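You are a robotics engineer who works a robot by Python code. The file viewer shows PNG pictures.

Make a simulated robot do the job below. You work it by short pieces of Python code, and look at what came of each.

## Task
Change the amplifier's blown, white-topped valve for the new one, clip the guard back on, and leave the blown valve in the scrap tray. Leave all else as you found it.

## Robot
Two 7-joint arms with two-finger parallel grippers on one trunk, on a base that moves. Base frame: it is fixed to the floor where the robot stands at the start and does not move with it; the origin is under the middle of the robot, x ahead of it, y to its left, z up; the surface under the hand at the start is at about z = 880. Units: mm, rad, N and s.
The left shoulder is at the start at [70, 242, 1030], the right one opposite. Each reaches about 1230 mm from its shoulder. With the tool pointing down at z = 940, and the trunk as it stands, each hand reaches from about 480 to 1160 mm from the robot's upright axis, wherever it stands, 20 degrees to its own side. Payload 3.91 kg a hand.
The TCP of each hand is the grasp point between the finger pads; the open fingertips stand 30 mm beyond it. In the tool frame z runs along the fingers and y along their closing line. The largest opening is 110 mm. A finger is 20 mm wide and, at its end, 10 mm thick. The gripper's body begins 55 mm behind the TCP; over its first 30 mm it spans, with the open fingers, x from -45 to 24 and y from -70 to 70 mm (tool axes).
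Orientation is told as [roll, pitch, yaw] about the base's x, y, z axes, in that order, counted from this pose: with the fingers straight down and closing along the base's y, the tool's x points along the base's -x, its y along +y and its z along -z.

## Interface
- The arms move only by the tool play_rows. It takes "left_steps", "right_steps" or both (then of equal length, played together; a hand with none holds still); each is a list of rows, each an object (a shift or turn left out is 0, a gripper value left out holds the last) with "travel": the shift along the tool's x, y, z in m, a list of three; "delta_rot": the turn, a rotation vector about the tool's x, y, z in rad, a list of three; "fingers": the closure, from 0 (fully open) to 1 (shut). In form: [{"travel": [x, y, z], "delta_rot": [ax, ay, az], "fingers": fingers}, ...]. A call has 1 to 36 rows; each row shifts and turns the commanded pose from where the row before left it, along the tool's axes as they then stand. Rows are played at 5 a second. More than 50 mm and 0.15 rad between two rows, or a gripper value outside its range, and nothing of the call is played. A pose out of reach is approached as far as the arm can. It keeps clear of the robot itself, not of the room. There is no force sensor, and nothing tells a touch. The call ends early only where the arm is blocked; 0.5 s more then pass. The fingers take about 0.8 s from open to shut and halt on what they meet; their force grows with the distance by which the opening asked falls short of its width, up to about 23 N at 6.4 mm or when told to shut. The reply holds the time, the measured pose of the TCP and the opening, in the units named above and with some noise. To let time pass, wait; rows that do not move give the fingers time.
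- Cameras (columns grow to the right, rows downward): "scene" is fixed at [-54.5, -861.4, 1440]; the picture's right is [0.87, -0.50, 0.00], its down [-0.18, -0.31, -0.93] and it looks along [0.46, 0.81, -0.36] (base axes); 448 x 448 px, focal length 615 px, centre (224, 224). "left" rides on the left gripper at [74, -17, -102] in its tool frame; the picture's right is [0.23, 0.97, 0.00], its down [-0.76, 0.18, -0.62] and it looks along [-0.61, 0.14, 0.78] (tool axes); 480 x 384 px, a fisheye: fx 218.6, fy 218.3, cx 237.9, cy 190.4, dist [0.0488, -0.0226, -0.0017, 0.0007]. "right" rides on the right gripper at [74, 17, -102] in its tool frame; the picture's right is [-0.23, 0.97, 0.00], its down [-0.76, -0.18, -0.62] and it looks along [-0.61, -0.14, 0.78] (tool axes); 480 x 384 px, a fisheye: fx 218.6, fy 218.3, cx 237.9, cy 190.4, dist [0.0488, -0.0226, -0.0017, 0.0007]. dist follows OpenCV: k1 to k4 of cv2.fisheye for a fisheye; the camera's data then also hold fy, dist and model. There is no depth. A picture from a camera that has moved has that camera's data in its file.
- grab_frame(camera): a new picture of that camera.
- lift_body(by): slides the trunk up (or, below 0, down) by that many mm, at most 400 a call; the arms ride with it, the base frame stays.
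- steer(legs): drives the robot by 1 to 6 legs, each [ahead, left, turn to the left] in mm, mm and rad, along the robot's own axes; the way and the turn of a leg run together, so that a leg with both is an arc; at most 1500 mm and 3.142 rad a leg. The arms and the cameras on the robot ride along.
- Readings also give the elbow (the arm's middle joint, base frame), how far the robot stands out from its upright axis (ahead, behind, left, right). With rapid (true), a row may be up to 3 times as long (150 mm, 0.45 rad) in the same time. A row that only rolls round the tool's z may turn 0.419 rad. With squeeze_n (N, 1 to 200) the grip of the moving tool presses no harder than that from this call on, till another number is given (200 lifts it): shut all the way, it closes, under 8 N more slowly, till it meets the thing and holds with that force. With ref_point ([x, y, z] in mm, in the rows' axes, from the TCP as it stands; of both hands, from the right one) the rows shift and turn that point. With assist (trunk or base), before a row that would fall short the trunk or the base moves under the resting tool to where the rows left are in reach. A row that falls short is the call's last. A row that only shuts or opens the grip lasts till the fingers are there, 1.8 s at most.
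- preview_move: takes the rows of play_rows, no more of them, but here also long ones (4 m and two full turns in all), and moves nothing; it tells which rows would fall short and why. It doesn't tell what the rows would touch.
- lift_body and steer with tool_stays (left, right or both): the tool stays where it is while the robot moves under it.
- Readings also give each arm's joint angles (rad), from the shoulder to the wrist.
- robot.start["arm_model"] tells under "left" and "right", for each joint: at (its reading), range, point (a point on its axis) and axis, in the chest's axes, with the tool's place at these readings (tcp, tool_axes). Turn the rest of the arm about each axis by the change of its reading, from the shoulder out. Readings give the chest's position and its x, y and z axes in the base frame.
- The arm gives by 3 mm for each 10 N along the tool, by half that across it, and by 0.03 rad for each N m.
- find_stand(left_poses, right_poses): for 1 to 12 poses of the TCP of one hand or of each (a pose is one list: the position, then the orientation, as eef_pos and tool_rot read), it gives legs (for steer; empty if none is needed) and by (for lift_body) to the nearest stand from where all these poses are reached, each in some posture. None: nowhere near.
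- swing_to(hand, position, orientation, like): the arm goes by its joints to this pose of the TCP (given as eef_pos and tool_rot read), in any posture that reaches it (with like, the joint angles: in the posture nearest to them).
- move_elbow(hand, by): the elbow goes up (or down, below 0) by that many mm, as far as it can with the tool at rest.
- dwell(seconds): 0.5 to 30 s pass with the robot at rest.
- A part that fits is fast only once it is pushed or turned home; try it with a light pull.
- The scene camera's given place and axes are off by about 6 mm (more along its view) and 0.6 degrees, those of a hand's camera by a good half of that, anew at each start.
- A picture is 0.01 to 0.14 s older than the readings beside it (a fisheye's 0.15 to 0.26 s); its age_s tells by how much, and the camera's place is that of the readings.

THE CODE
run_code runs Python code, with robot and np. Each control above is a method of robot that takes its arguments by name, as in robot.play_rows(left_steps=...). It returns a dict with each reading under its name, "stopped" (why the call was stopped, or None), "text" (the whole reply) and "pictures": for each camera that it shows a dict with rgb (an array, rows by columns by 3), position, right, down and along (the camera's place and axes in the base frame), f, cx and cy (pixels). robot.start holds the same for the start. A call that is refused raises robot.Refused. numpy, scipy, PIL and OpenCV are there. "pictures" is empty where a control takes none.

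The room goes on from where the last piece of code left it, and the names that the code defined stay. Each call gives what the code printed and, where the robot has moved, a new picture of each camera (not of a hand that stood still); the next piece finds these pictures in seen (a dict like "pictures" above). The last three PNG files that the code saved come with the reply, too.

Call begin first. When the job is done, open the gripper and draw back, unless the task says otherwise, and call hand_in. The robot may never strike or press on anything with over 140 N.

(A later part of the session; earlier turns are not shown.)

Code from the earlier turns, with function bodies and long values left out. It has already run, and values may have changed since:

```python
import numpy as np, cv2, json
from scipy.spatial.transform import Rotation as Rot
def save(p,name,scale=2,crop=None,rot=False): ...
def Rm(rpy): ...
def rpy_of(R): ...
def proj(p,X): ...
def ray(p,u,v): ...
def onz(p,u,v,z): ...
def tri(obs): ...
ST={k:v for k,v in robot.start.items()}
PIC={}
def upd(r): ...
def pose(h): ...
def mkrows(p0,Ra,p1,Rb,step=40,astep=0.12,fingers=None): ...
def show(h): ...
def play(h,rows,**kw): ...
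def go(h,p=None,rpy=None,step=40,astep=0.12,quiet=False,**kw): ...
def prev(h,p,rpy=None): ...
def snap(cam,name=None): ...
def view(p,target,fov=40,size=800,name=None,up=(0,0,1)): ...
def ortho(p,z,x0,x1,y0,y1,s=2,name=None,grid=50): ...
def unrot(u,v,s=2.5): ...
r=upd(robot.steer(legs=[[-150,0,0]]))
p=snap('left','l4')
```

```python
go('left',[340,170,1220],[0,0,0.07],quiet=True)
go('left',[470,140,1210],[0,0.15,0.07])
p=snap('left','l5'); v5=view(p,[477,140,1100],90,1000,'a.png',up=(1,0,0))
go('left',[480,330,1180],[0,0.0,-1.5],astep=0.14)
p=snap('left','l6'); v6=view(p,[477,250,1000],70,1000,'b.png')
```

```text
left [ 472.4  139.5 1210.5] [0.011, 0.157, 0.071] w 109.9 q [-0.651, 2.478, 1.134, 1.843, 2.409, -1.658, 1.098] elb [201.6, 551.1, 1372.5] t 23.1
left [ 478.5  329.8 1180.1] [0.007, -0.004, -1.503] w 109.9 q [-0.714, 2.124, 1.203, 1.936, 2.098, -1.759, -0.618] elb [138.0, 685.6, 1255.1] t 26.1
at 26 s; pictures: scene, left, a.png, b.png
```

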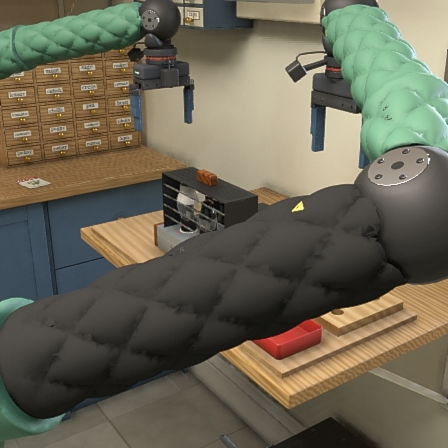

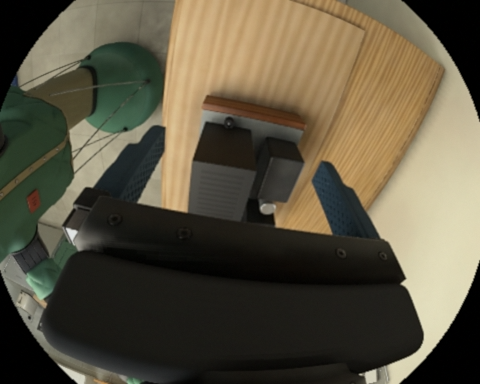

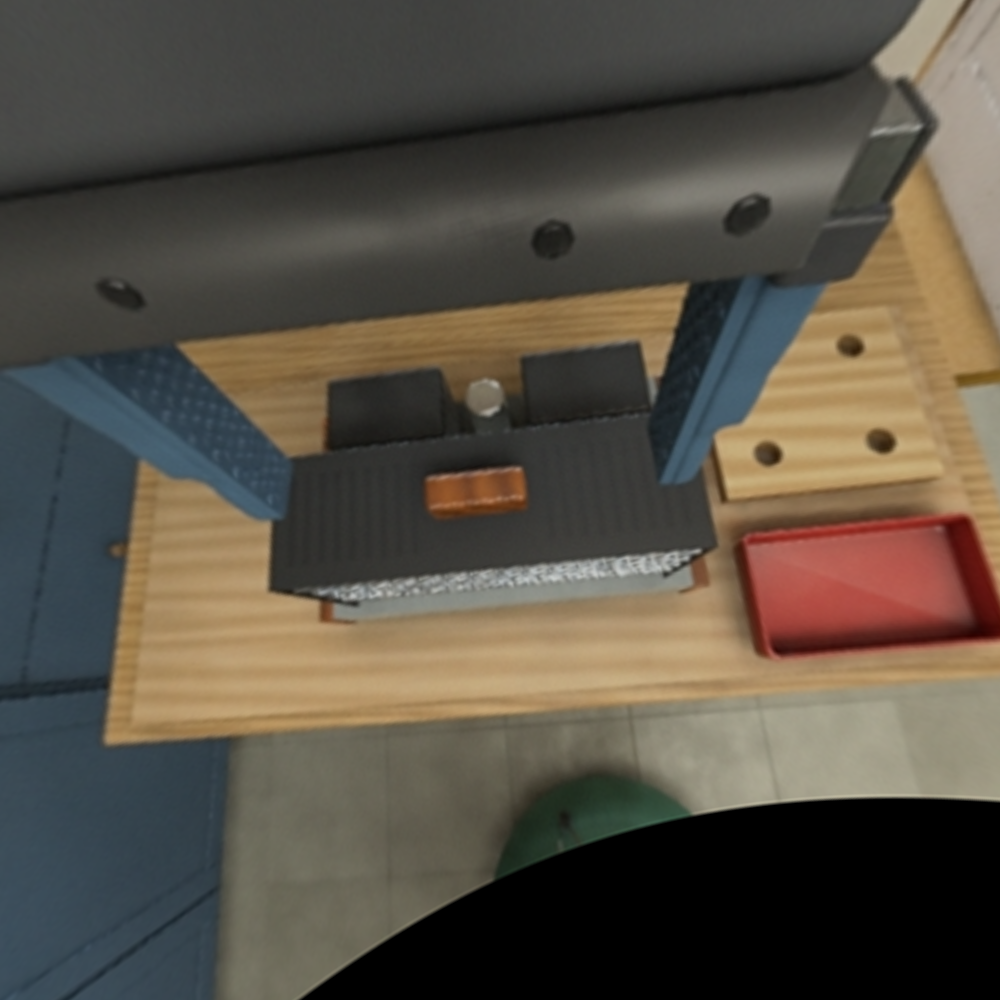

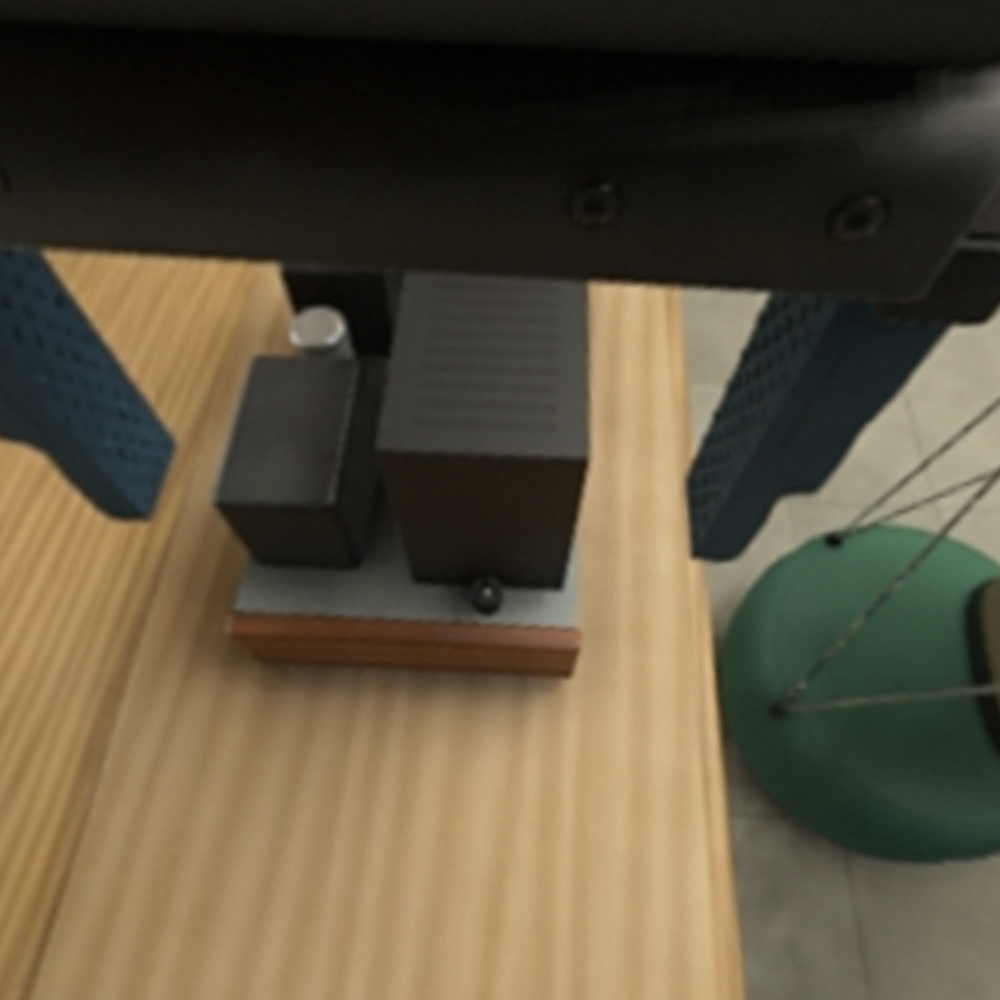

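```python
v3=view(PIC['l3'],[480,150,1000],70,900); v4=view(PIC['l4'],[480,160,980],85,1100)
print('guard top front-left',tri([(v5,271,590),(v6,587,458),(v3,207,443)]))
print('guard top back-left',tri([(v5,291,459),(v6,380,450),(v3,226,335)]))
print('knob top FL',tri([(v5,426,509),(v3,389,358)]),'FR',tri([(v5,526,500),(v3,492,354)]))
print('dotL',tri([(v3,332,534),(v4,404,643)]),'dotM',tri([(v3,446,526),(v4,563,641)]))
go('left',[470,400,1120],[0,-0.2,-1.5],quiet=True)
go('left',[470,365,1000],[0,-0.3,-1.5])
p=snap('left','l7'); v7=view(p,[468,280,935],50,1000,'b.png')
```

```text
guard top front-left (array([ 440.8,  266.6, 1065.9]), [array([ 0.8, -1.6]), array([7.7, 5.6]), array([ 2.8, -4.5])])
guard top back-left (array([ 516.5,  270.9, 1061.1]), [array([-6.2, -0.4]), array([4.5, 6. ]), array([ 8.7, -2.2])])
knob top FL (array([ 478. ,  179.7, 1083.6]), [array([-1. , -0.2]), array([1. , 0.4])]) FR (array([ 481. ,  128.9, 1084.1]), [array([-0.3, -0.1]), array([0.3, 0.1])])
dotL (array([450.4, 226.4, 944.7]), [array([ 0.2, -0. ]), array([-0.2,  0. ])]) dotM (array([457.6, 152.5, 943.6]), [array([-0.2,  0. ]), array([0.2, 0. ])])
left [ 469.2  363.2 1000.7] [0.0, -0.294, -1.495] w 109.9 q [-0.819, 1.895, 1.038, 2.098, 2.042, -1.395, -0.714] elb [81.1, 747.3, 1150.9] t 28.4
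at 28 s; pictures: scene, left, b.png
```

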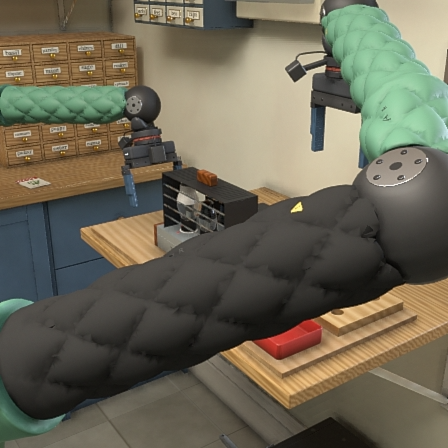

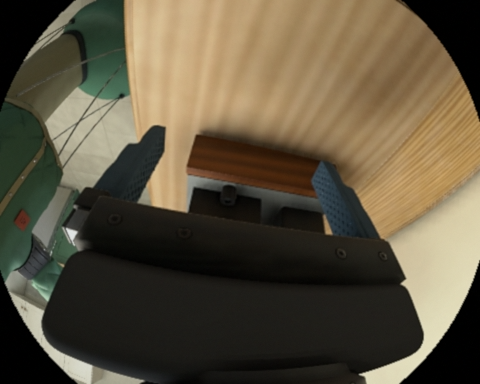

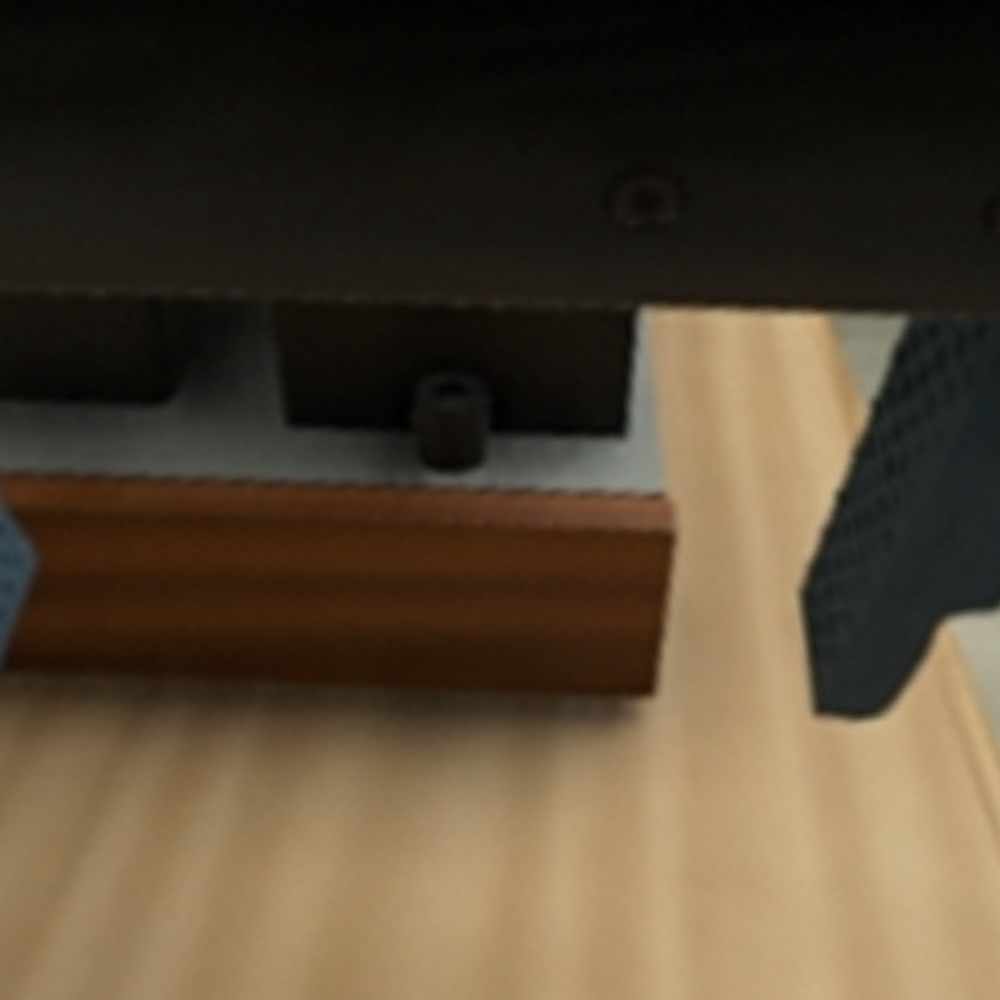

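```python
go('left',[470,400,1200],[0,0,-1.5])
for i in range(6):
    r=robot.grab_frame(camera='left'); p=r['pictures']['left']
    print([k for k in r if k!='pictures'] if i==0 else '', r.get('left_eef_pos'), r.get('left_tool_rot'), p['position'], np.round(p['along']*1000,1), r.get('clock'))
print(r['text'])
```

```text
left [ 470.3  400.3 1199.7] [0.0, -0.004, -1.501] w 109.9 q [-0.593, 2.056, 1.093, 1.887, 2.098, -1.819, -0.742] elb [90.4, 706.6, 1251.5] t 30.6
['stopped', 'text', 'taken'] None None [ 449.3  473.1 1301.6] [ 184.6 -600.  -778.4] None
 None None [ 449.3  473.1 1301.6] [ 184.6 -600.  -778.4] None
 None None [ 449.3  473.1 1301.6] [ 184.6 -600.  -778.4] None
 None None [ 449.3  473.1 1301.6] [ 184.6 -600.  -778.4] None
 None None [ 449.3  473.1 1301.6] [ 184.6 -600.  -778.4] None
 None None [ 449.3  473.1 1301.6] [ 184.6 -600.  -778.4] None
taken
at 31 s; pictures: scene, left
```

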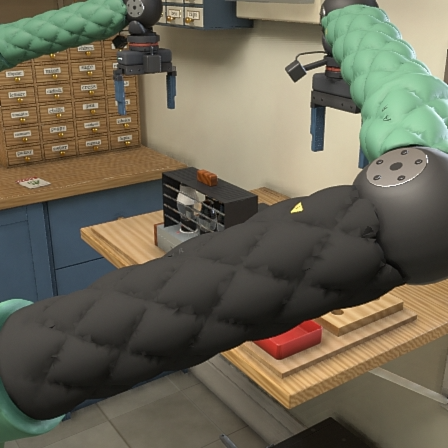

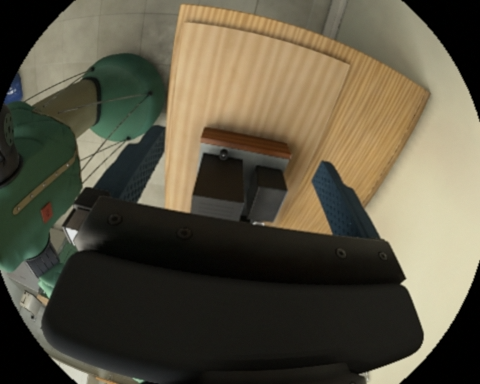

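```python
np.set_printoptions(precision=2,suppress=True)
for i in range(6):
    r=upd(robot.dwell(seconds=0.5)); p=snap('left'); t,R=pose('left')
    print(t,ST['left_tool_rot'],p['position'],R.T@(p['position']-t), np.round(R.T@p['along']*1000,1),np.round(R.T@p['right']*1000,1), ST['chest position'])
p=snap('right'); t,R=pose('right')
print(t,ST['right_tool_rot'],p['position'],R.T@(p['position']-t), np.round(R.T@p['along']*1000,1),np.round(R.T@p['right']*1000,1))
```

```text
[ 470.3  400.4 1199.6] [0.0, -0.004, -1.501] [ 449.3  473.3 1301.4] [  73.78  -15.86 -102.1 ] [-608.5  142.3  780.6] [228.1 973.7   0.4] [-139.8, 1.2, 1028.0]
[ 470.3  400.4 1199.5] [0.0, -0.004, -1.501] [ 449.3  473.3 1301.4] [  73.78  -15.86 -102.2 ] [-608.5  142.2  780.6] [228.1 973.7   0.4] [-139.8, 1.2, 1028.0]
[ 470.3  400.4 1199.6] [0.0, -0.004, -1.501] [ 449.3  473.3 1301.4] [  73.78  -15.86 -102.1 ] [-608.5  142.2  780.6] [228.1 973.7   0.4] [-139.8, 1.2, 1028.0]
[ 470.3  400.4 1199.6] [0.0, -0.004, -1.501] [ 449.3  473.3 1301.4] [  73.78  -15.86 -102.1 ] [-608.5  142.2  780.6] [228.1 973.7   0.4] [-139.8, 1.2, 1028.0]
[ 470.3  400.4 1199.6] [0.0, -0.004, -1.501] [ 449.3  473.3 1301.4] [  73.78  -15.86 -102.1 ] [-608.5  142.2  780.6] [228.  973.7   0.4] [-139.8, 1.2, 1028.0]
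[ 470.3  400.4 1199.6] [0.0, -0.004, -1.501] [ 449.3  473.3 1301.4] [  73.78  -15.86 -102.1 ] [-608.5  142.2  780.6] [228.1 973.7   0.4] [-139.8, 1.2, 1028.0]
[ 591.5 -117.3 1199.3] [-0.006, -0.003, -0.003] [ 516.6 -100.2 1301.7] [  74.64   16.26 -102.72] [-607.2 -142.4  781.6] [-228.8  973.5   -0.3]
at 34 s; pictures: scene
```

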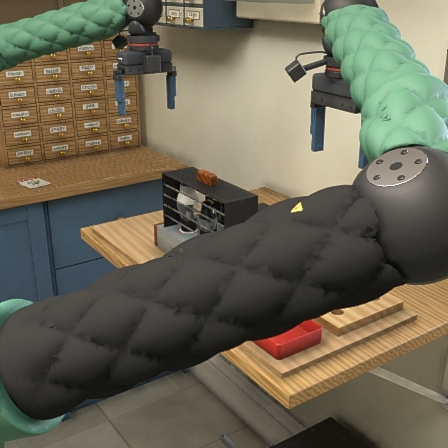

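```python
CM={'left':(np.array([74,-17,-102.]),np.array([[0.228,0.9737,0.0],[-0.761,0.178,-0.6236],[-0.6072,0.142,0.7817]]).T),
    'right':(np.array([74,17,-102.]),np.array([[-0.228,0.9737,0.0],[-0.761,-0.178,-0.6236],[-0.6072,-0.142,0.7817]]).T)}
for h in CM:
    U,_,Vt=np.linalg.svd(CM[h][1]); CM[h]=(CM[h][0],U@Vt)
def camR(p):
    U,_,Vt=np.linalg.svd(np.c_[p['right'],p['down'],p['along']]); return U@Vt
def tcp_from(h,p):
    R=camR(p)@CM[h][1].T
    return p['position']-R@CM[h][0],R
for d in [(0,0,-10),(0,0,10),(10,0,0),(-10,0,0),(0,10,0),(0,-10,0),(0,0,0),(0,0,0)]:
    r=play('left',[{'travel':[a/1000 for a in d]}]); p=snap('left'); t,R=tcp_from('left',p)
    print(d,np.array(ST['left_eef_pos']),ST['left_tool_rot'],t,np.round(rpy_of(R)*1000,1),ST['chest position'])
```

```text
(0, 0, -10) [ 469.9  400.8 1210.3] [0.0, -0.004, -1.501] [ 469.48  398.92 1210.51] [   -1.6    -7.2 -1501.4] [-139.9, 1.0, 1028.0]
(0, 0, 10) [ 470.2  400.6 1199.5] [-0.001, -0.007, -1.501] [ 469.87  399.69 1199.23] [   -0.3    -4.5 -1501.8] [-139.8, 1.3, 1028.1]
(10, 0, 0) [ 470.   411.3 1200.9] [-0.001, -0.007, -1.502] [ 468.91  412.01 1200.2 ] [   -0.2    -5.4 -1501.3] [-140.0, 1.6, 1028.1]
(-10, 0, 0) [ 471.1  400.6 1199.7] [0.001, -0.004, -1.5] [ 469.56  400.99 1200.  ] [    0.3    -5.3 -1502.7] [-140.6, 1.9, 1028.7]
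(0, 10, 0) [ 480.   401.5 1201.5] [0.001, -0.004, -1.5] [ 478.71  403.27 1200.15] [    0.5    -4.6 -1502.4] [-140.6, 2.0, 1028.7]
(0, -10, 0) [ 470.8  402.4 1200.3] [0.001, -0.004, -1.5] [ 469.93  401.79 1200.14] [    0.2    -4.6 -1501.7] [-140.7, 2.0, 1028.7]
(0, 0, 0) [ 470.4  402.5 1200.2] [0.001, -0.004, -1.5] [ 469.53  401.96 1200.06] [    0.2    -4.8 -1501.6] [-140.7, 2.0, 1028.7]
(0, 0, 0) [ 470.4  402.5 1200.2] [0.001, -0.004, -1.5] [ 469.53  401.96 1200.07] [    0.2    -4.9 -1501.7] [-140.7, 2.0, 1028.7]
at 40 s; pictures: scene
```

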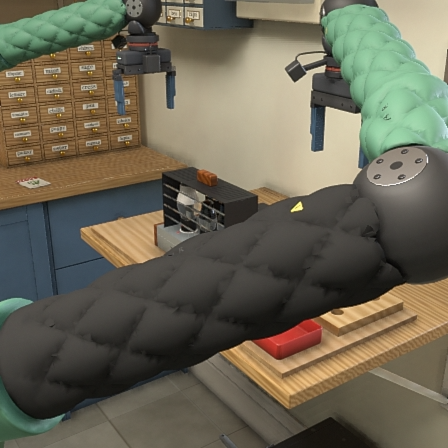

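```python
def grip(h,w,n=1,**kw):
    f=float(np.clip(1-w/110,0,1))
    r=play(h,[{'fingers':f}]*n,**kw); return r
ortho(PIC['l5'],1064,400,560,0,300,3.5,'a.png',20)
go('left',[488,155,1200],[0,0,-1.49])
grip('left',60)
go('left',[488,155,1150],[0,0,-1.49])
p=snap('left','l8'); ortho(p,1084,420,560,80,300,4.5,'b.png',20); v8=view(p,[488,155,1080],70,900,'c.png')
```

```text
left [ 489.1  154.1 1200.5] [0.0, -0.002, -1.492] w 109.9 q [-0.675, 2.429, 1.169, 1.885, 2.25, -1.599, -0.45] elb [202.8, 568.0, 1358.1] t 42.1
left [ 486.3  154.4 1149.4] [0.0, -0.002, -1.492] w 59.7 q [-0.712, 2.412, 1.145, 1.951, 2.201, -1.532, -0.422] elb [208.9, 576.6, 1341.9] t 43.9
at 44 s; pictures: scene, left, a.png, b.png, c.png
```

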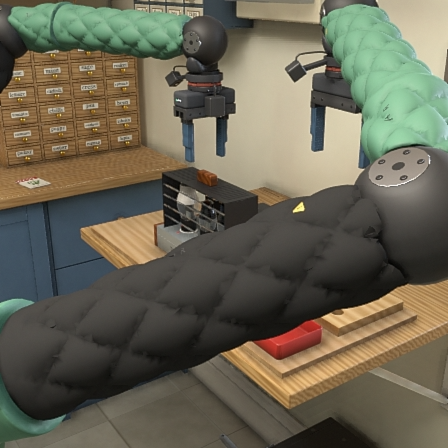

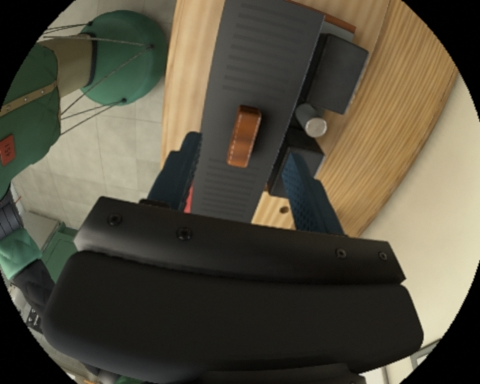

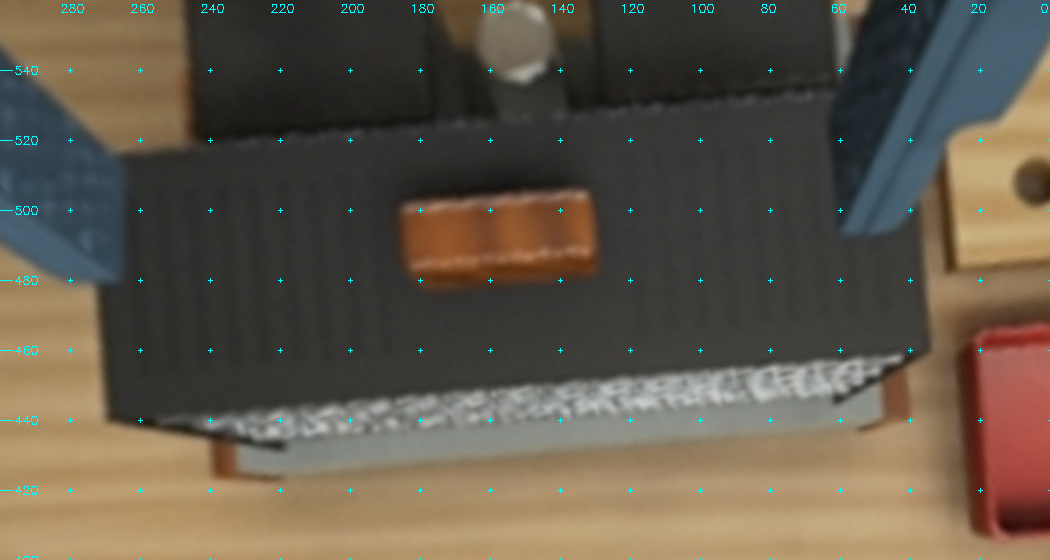

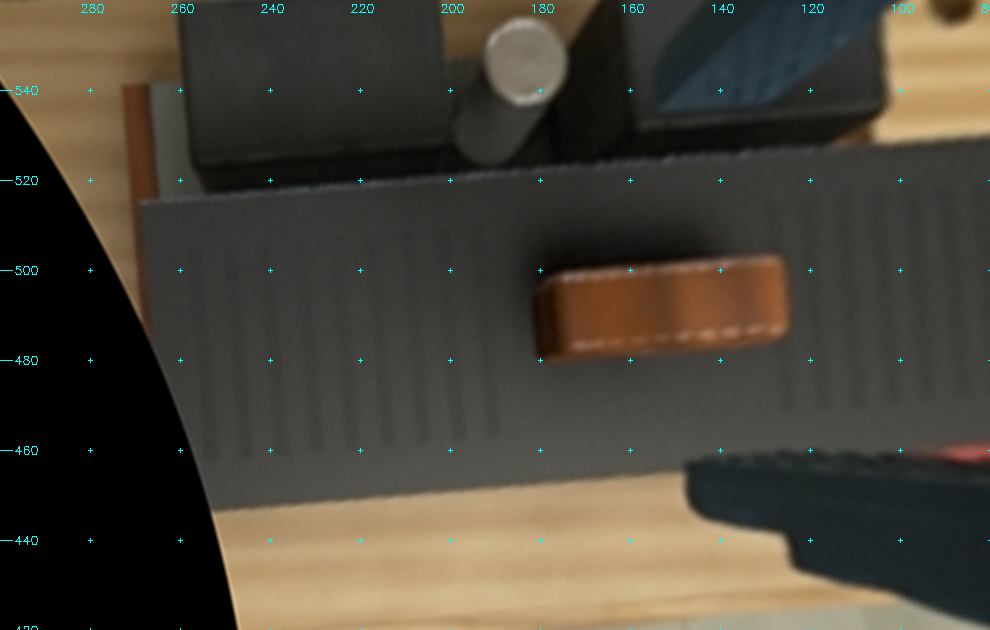

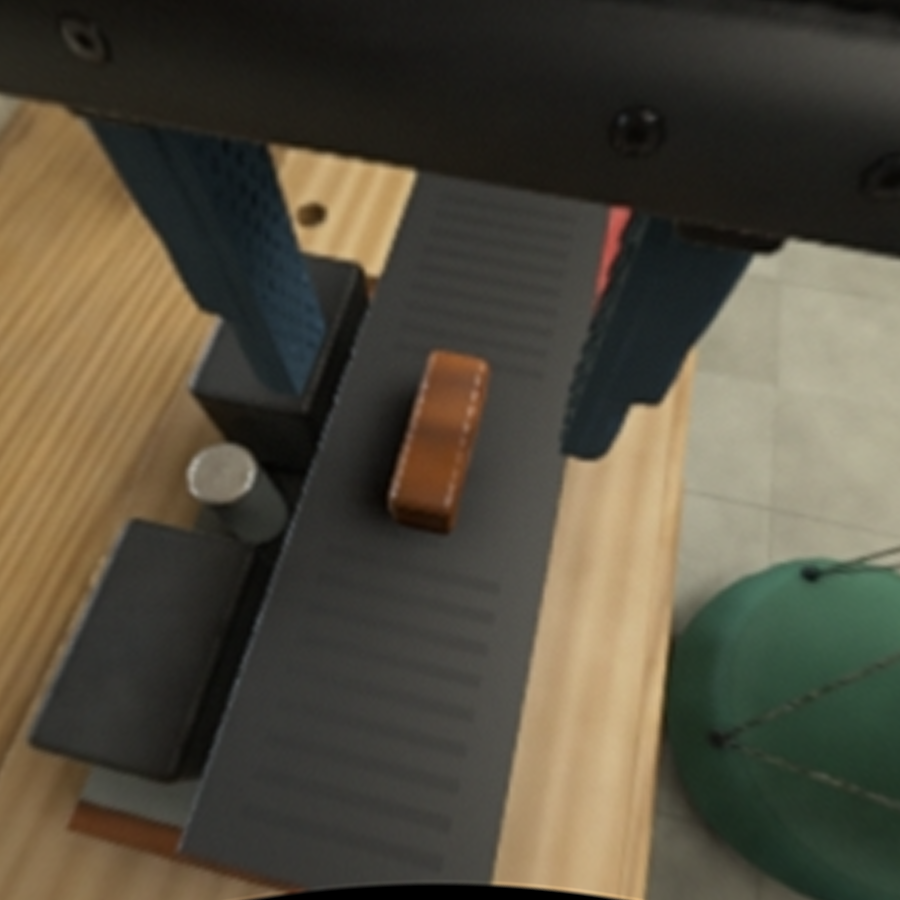

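```python
def settle(h,s=0.5):
    upd(robot.dwell(seconds=s))
go('left',[488,154,1120],[0,0,-1.488],step=15)
p=snap('left','l9'); v9=view(p,[488,154,1080],70,900,'a.png')
print(tcp_from('left',p)[0])
save(snap('scene'),'b.png',6,(150,110,270,230))
```

```text
left [ 490.   154.3 1119.6] [0.003, 0.007, -1.484] w 59.7 q [-0.74, 2.407, 1.131, 1.981, 2.164, -1.499, -0.396] elb [217.3, 580.1, 1331.0] t 44.8
[ 489.31  154.32 1120.62]
at 45 s; pictures: scene, left, a.png, b.png
```

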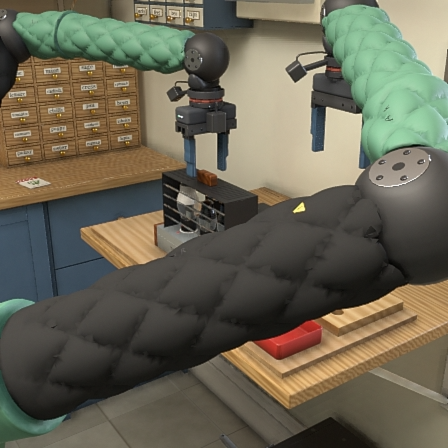

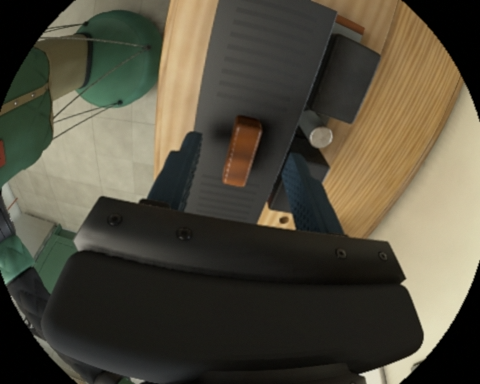

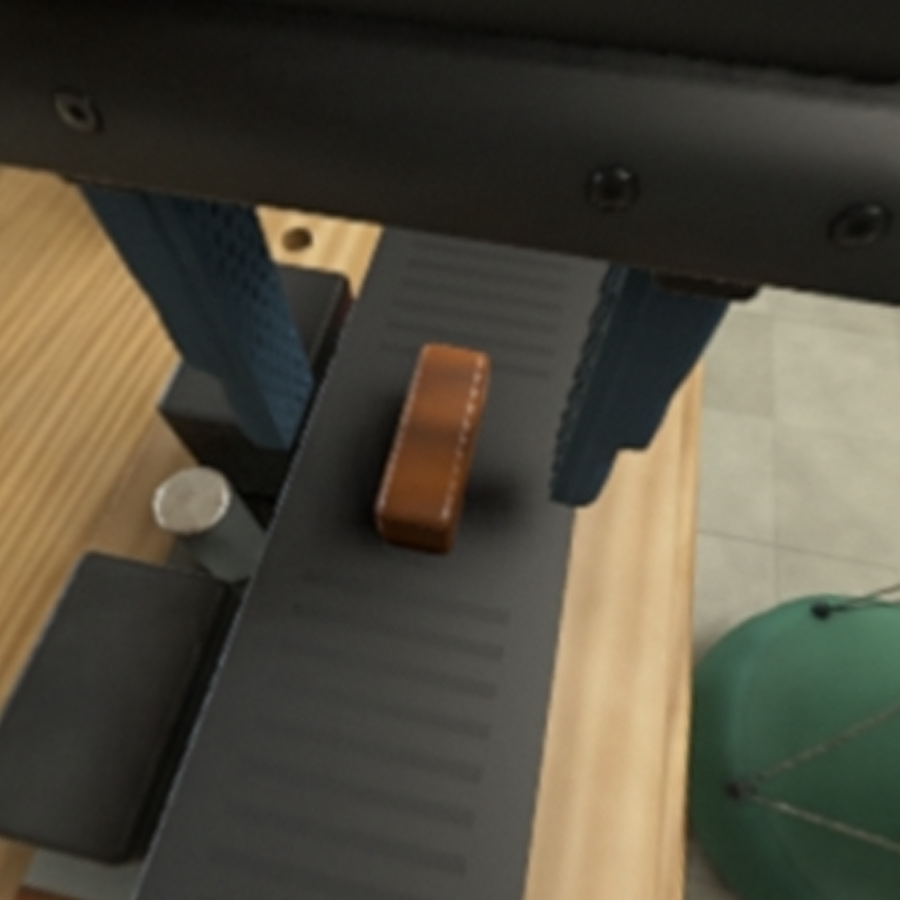

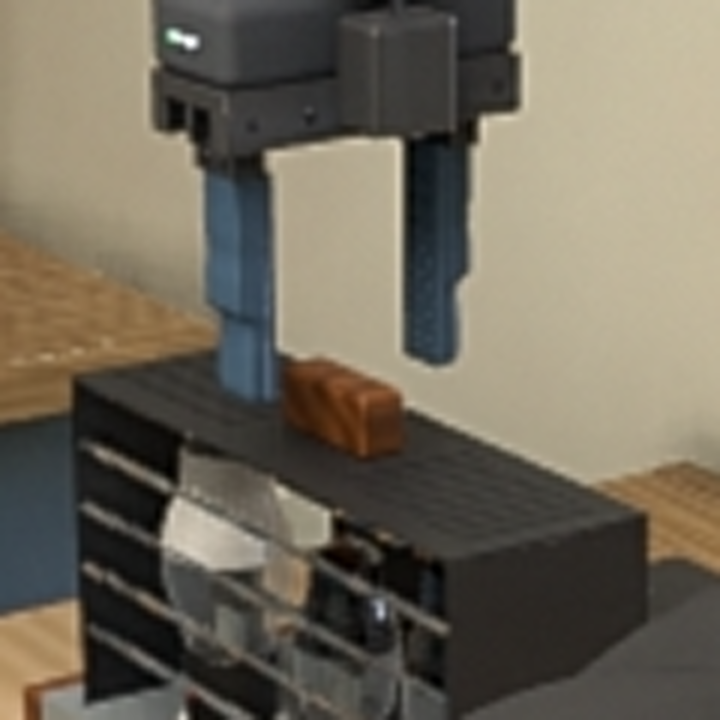

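```python
def rel(h,d,step=20,drot=None,quiet=False,**kw):
    p0,Ra=pose(h)
    Rb=Ra if drot is None else Rot.from_rotvec(drot).as_matrix()@Ra
    r=play(h,mkrows(p0,Ra,p0+np.array(d,float),Rb,step),**kw)
    if not quiet: show(h)
    return r
def st(h,name=None):
    settle(h); p=snap(h,name); t,R=tcp_from(h,p)
    print(name or '',h,'read',np.array(ST[h+'_eef_pos']),ST[h+'_tool_rot'],'cam',t,np.round(rpy_of(R)*1000,1),'w',ST[h+'_gripper_width'])
    p['tcp']=pose(h); p['w']=ST[h+'_gripper_width']
    return p
rel('left',[-0.7,0,-16],step=8,drot=[0,0,-0.003])
grip('left',30)
p=st('left','g_pre'); view(p,[488,154,1080],70,900,'a.png')
save(snap('scene'),'b.png',6,(150,110,270,230))
```

```text
left [ 488.7  154.8 1105.1] [0.003, 0.007, -1.484] w 59.7 q [-0.749, 2.403, 1.119, 1.998, 2.149, -1.478, -0.391] elb [217.8, 583.1, 1327.4] t 45.7
g_pre left read [ 488.6  154.9 1104.6] [0.001, 0.007, -1.484] cam [ 487.64  154.18 1104.1 ] [    0.      5.4 -1485. ] w 30.2
at 47 s; pictures: scene, left, a.png, b.png
```

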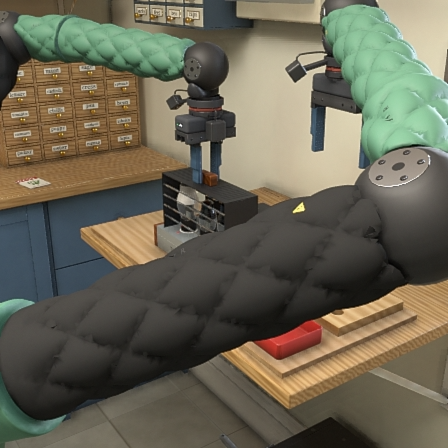

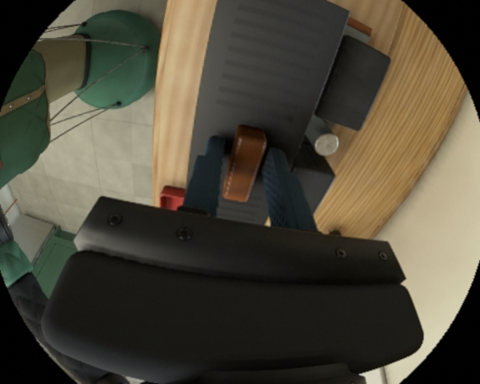

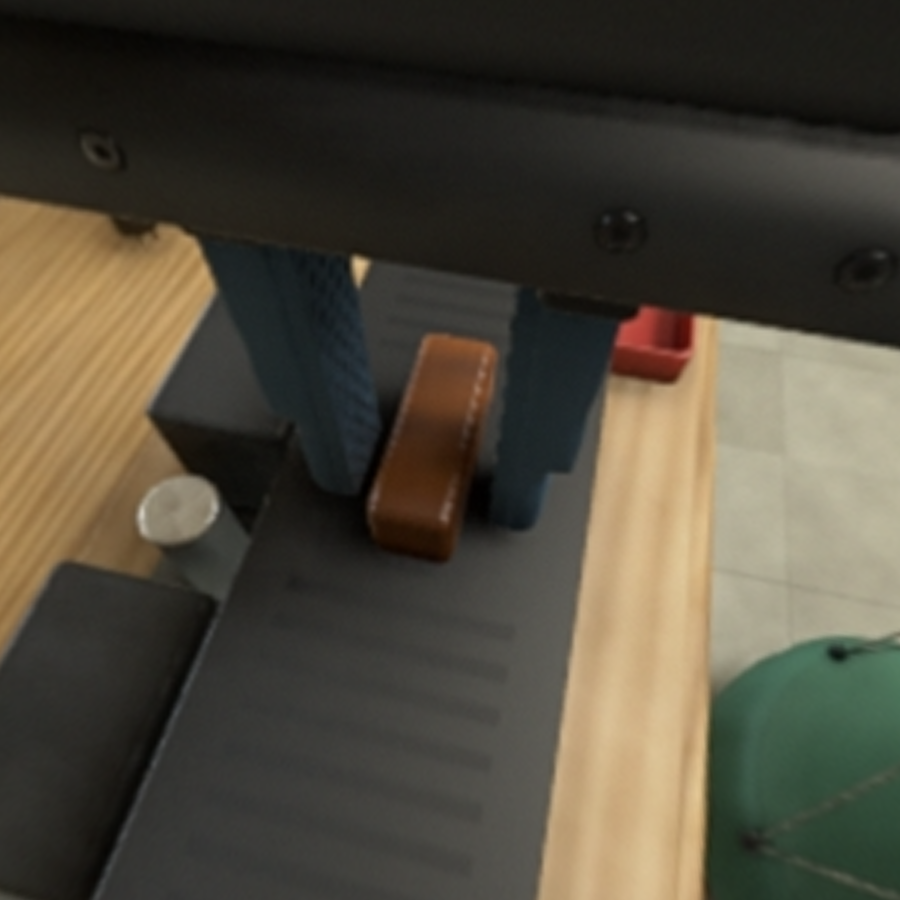

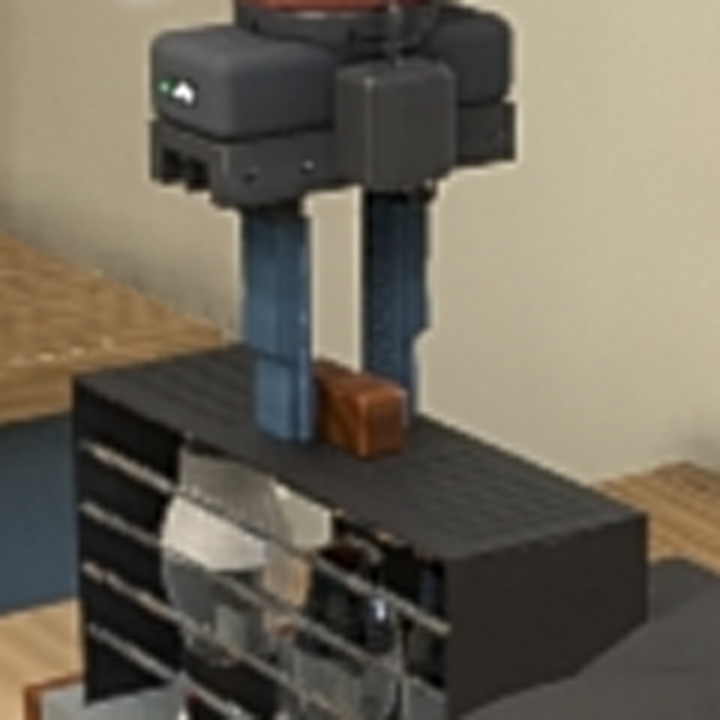

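```python
rel('left',[0.2,-2.5,-2.5],step=8)
p=st('left','g_pre2')
grip('left',0,squeeze_n=200)
p=st('left','g_seat'); view(p,[488,154,1080],70,900,'a.png')
PIC['s_gseat']=snap('scene'); save(PIC['s_gseat'],'b.png',6,(150,130,270,250))
```

```text
left [ 488.7  152.4 1101.3] [0.001, 0.007, -1.484] w 30.2 q [-0.752, 2.409, 1.117, 2.0, 2.147, -1.473, -0.387] elb [222.0, 584.4, 1328.0] t 47.7
g_pre2 left read [ 488.7  152.4 1101.4] [0.001, 0.007, -1.486] cam [ 488.6   152.01 1101.31] [   -1.      7.8 -1485. ] w 30.2
g_seat left read [ 487.9  151.6 1102.5] [-0.003, 0.005, -1.486] cam [ 488.14  152.07 1100.9 ] [   -2.6     7.6 -1485.2] w 17.9
at 50 s; pictures: scene, left, a.png, b.png
```

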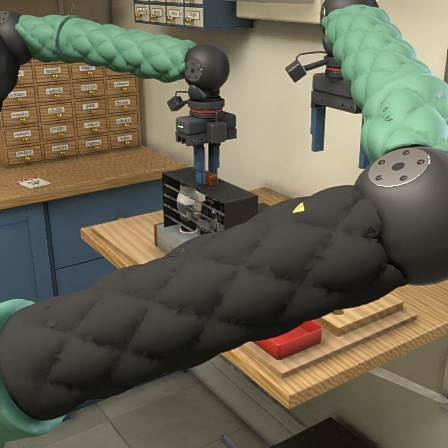

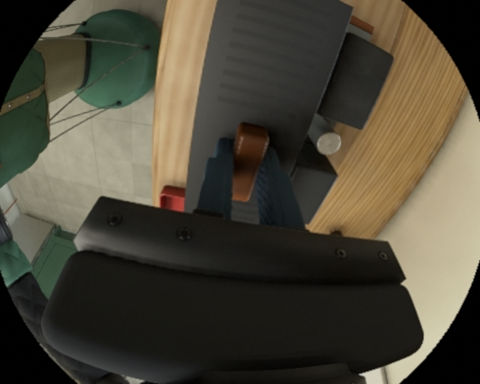

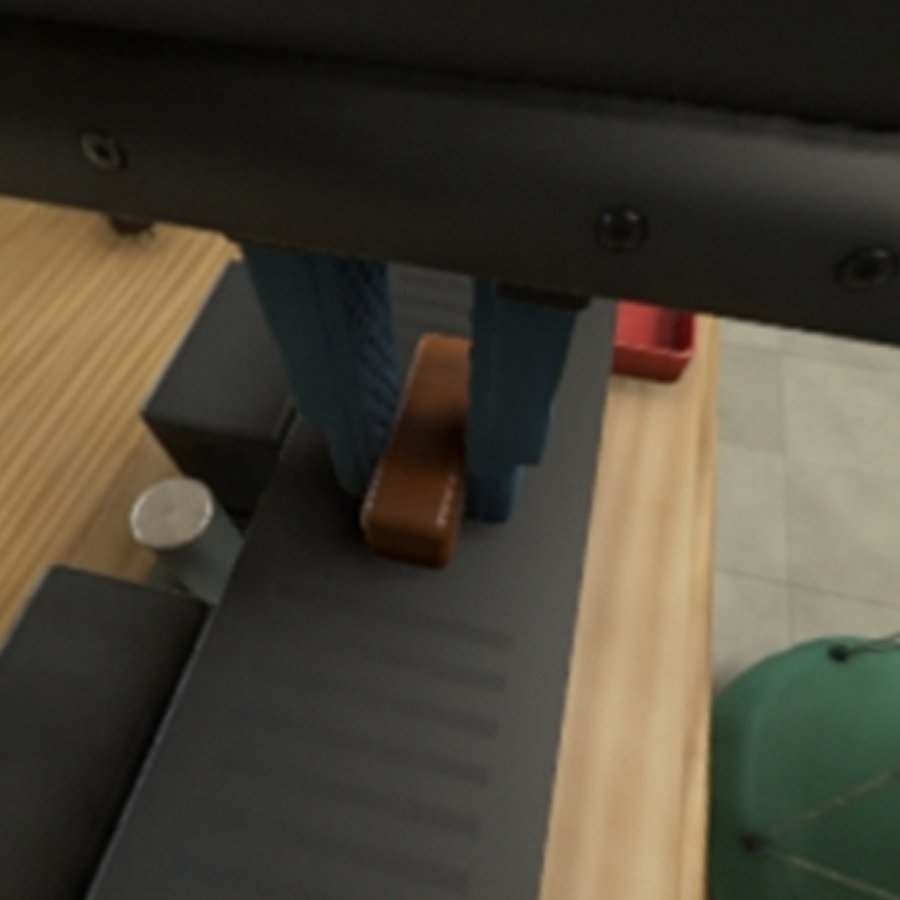

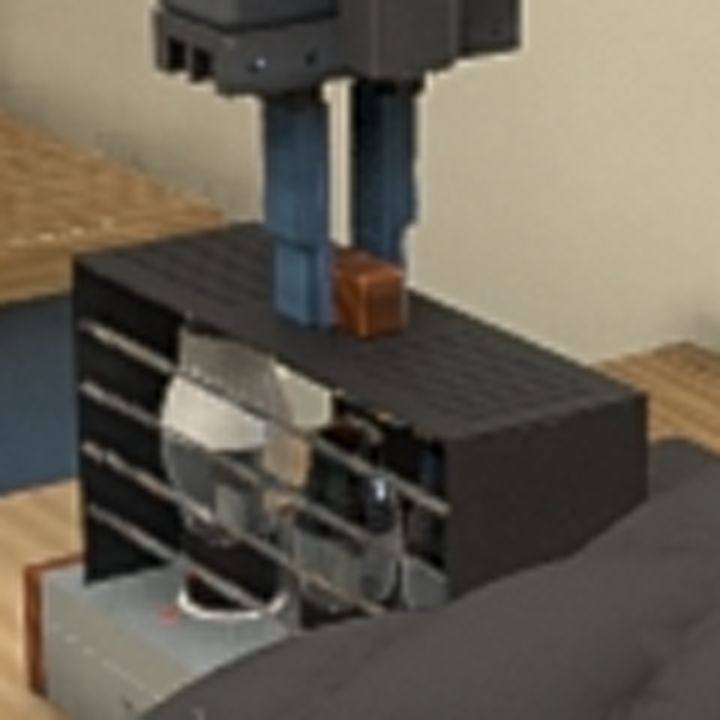

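```python
prev('right',[440,-70,1030],[0,-0.1,0.8])
go('right',[460,-110,1150],[0,-0.1,0.8])
go('right',[440,-70,1030],[0,-0.1,0.8])
p=st('right','r_clip0'); view(p,[495,40,970],50,1000,'a.png')
p=st('left','g_seat2')
```

```text
every row is in reach
right [ 459.5 -107.3 1150.4] [0.002, -0.103, 0.797] w 110.1 q [2.009, 0.756, -1.435, 2.026, -1.143, 1.716, -2.597] elb [301.3, -589.0, 1209.5] t 52.0
right [ 439.8  -73.  1029.4] [-0.003, -0.099, 0.796] w 110.1 q [1.899, 0.733, -1.522, 2.168, -1.288, 1.573, -2.484] elb [325.9, -574.1, 1171.7] t 53.2
r_clip0 right read [ 438.7  -73.8 1031.8] [0.001, -0.102, 0.796] cam [ 439.67  -72.6  1029.84] [   0.4 -100.6  796.5] w 110.1
g_seat2 left read [ 488.   151.6 1102.5] [-0.003, 0.005, -1.485] cam [ 488.1   152.09 1100.9 ] [   -2.2     7.7 -1484.8] w 17.9
at 54 s; pictures: scene, right, a.png
```

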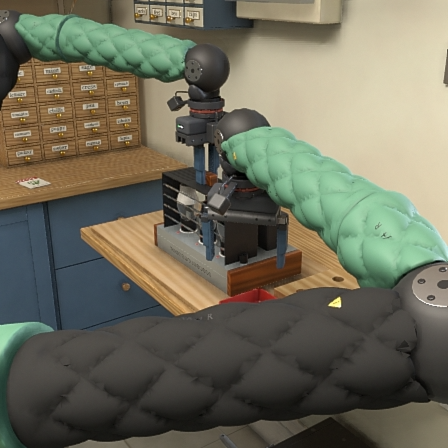

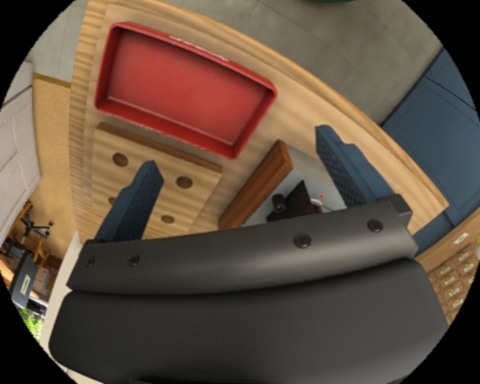

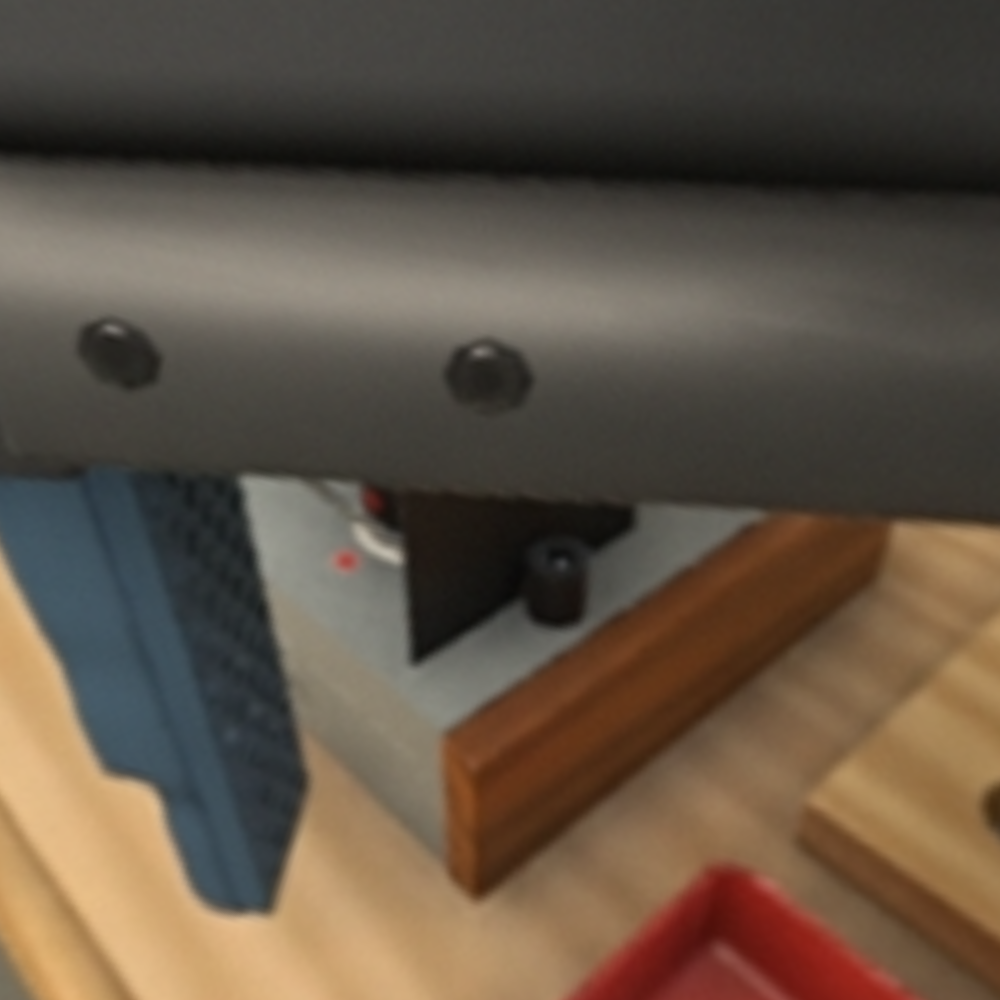

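```python
rel('left',[0,0,12],step=2)
p=st('left','g_up12'); view(p,[488,154,1092],70,900,'b.png')
p=snap('right','r_clip12'); view(p,[495,40,970],50,1000,'a.png')
```

```text
left [ 489.5  151.9 1113.5] [-0.001, 0.005, -1.485] w 17.9 q [-0.744, 2.41, 1.119, 1.99, 2.159, -1.484, -0.394] elb [218.3, 579.2, 1332.4] t 55.7
g_up12 left read [ 489.6  152.  1113.2] [-0.001, 0.005, -1.485] cam [ 487.88  152.2  1113.78] [   -1.3     6.7 -1485. ] w 17.9
at 56 s; pictures: scene, left, b.png, a.png
```

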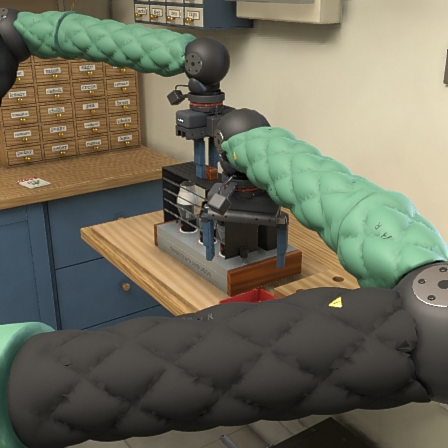

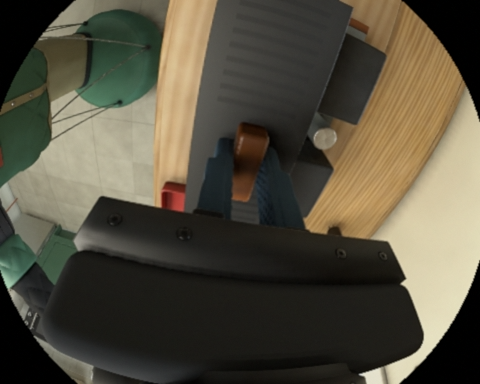

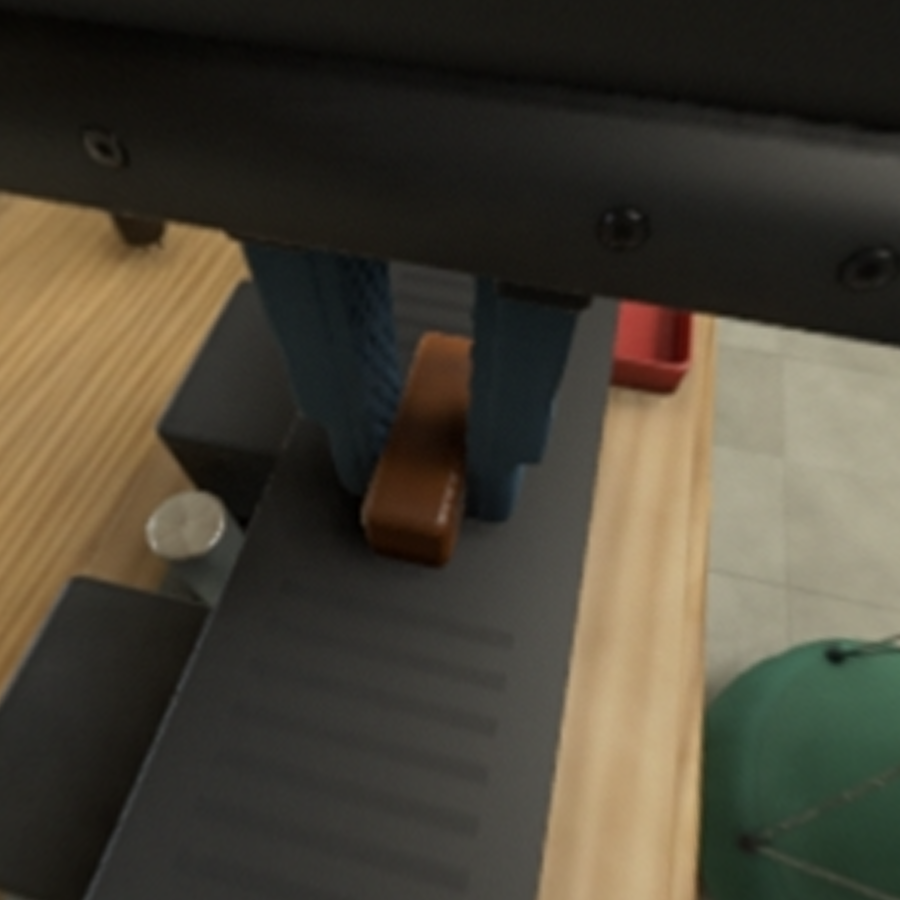

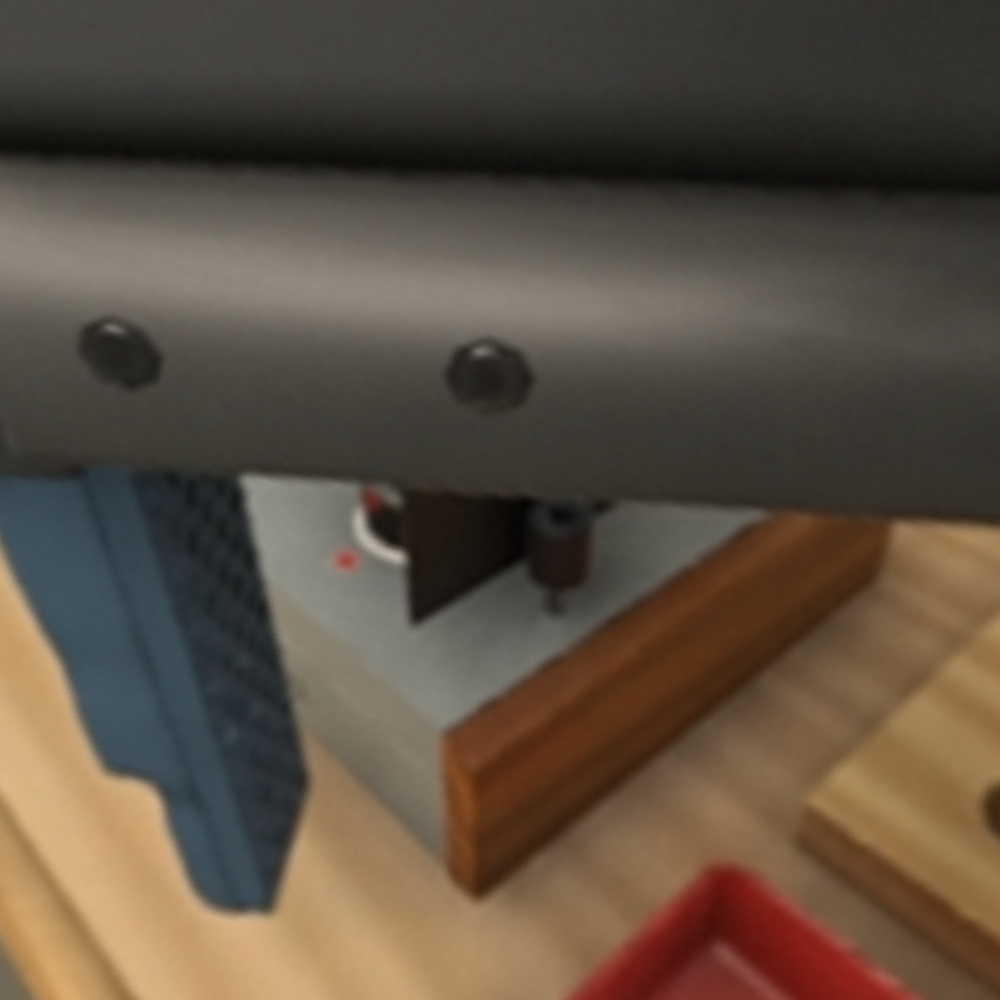

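```python
rel('left',[0,0,12],step=4,quiet=True)
p=st('left','g_up24')
p=snap('right','r_clip24'); view(p,[495,40,970],50,800,'a.png')
rel('left',[0,0,50],step=10,quiet=True)
p=st('left','g_up74')
p=snap('right','r_clip74'); view(p,[495,40,970],50,800,'b.png')
rel('left',[0,0,80],step=10,quiet=True)
p=st('left','g_up154')
save(snap('scene'),'c.png',5,(130,110,310,290))
```

```text
g_up24 left read [ 488.5  150.5 1125.7] [-0.001, 0.005, -1.486] cam [ 488.82  151.73 1125.24] [   -0.9     6.  -1485.2] w 0.0
g_up74 left read [ 489.   152.  1175.4] [-0.001, 0.005, -1.486] cam [ 487.84  151.14 1175.04] [   -0.7     6.1 -1485.2] w 0.0
g_up154 left read [ 489.   151.2 1255.3] [-0.001, 0.005, -1.485] cam [ 488.73  151.29 1255.47] [   -1.6     5.5 -1484.2] w 0.0
at 62 s; pictures: scene, left, a.png, b.png, c.png
```

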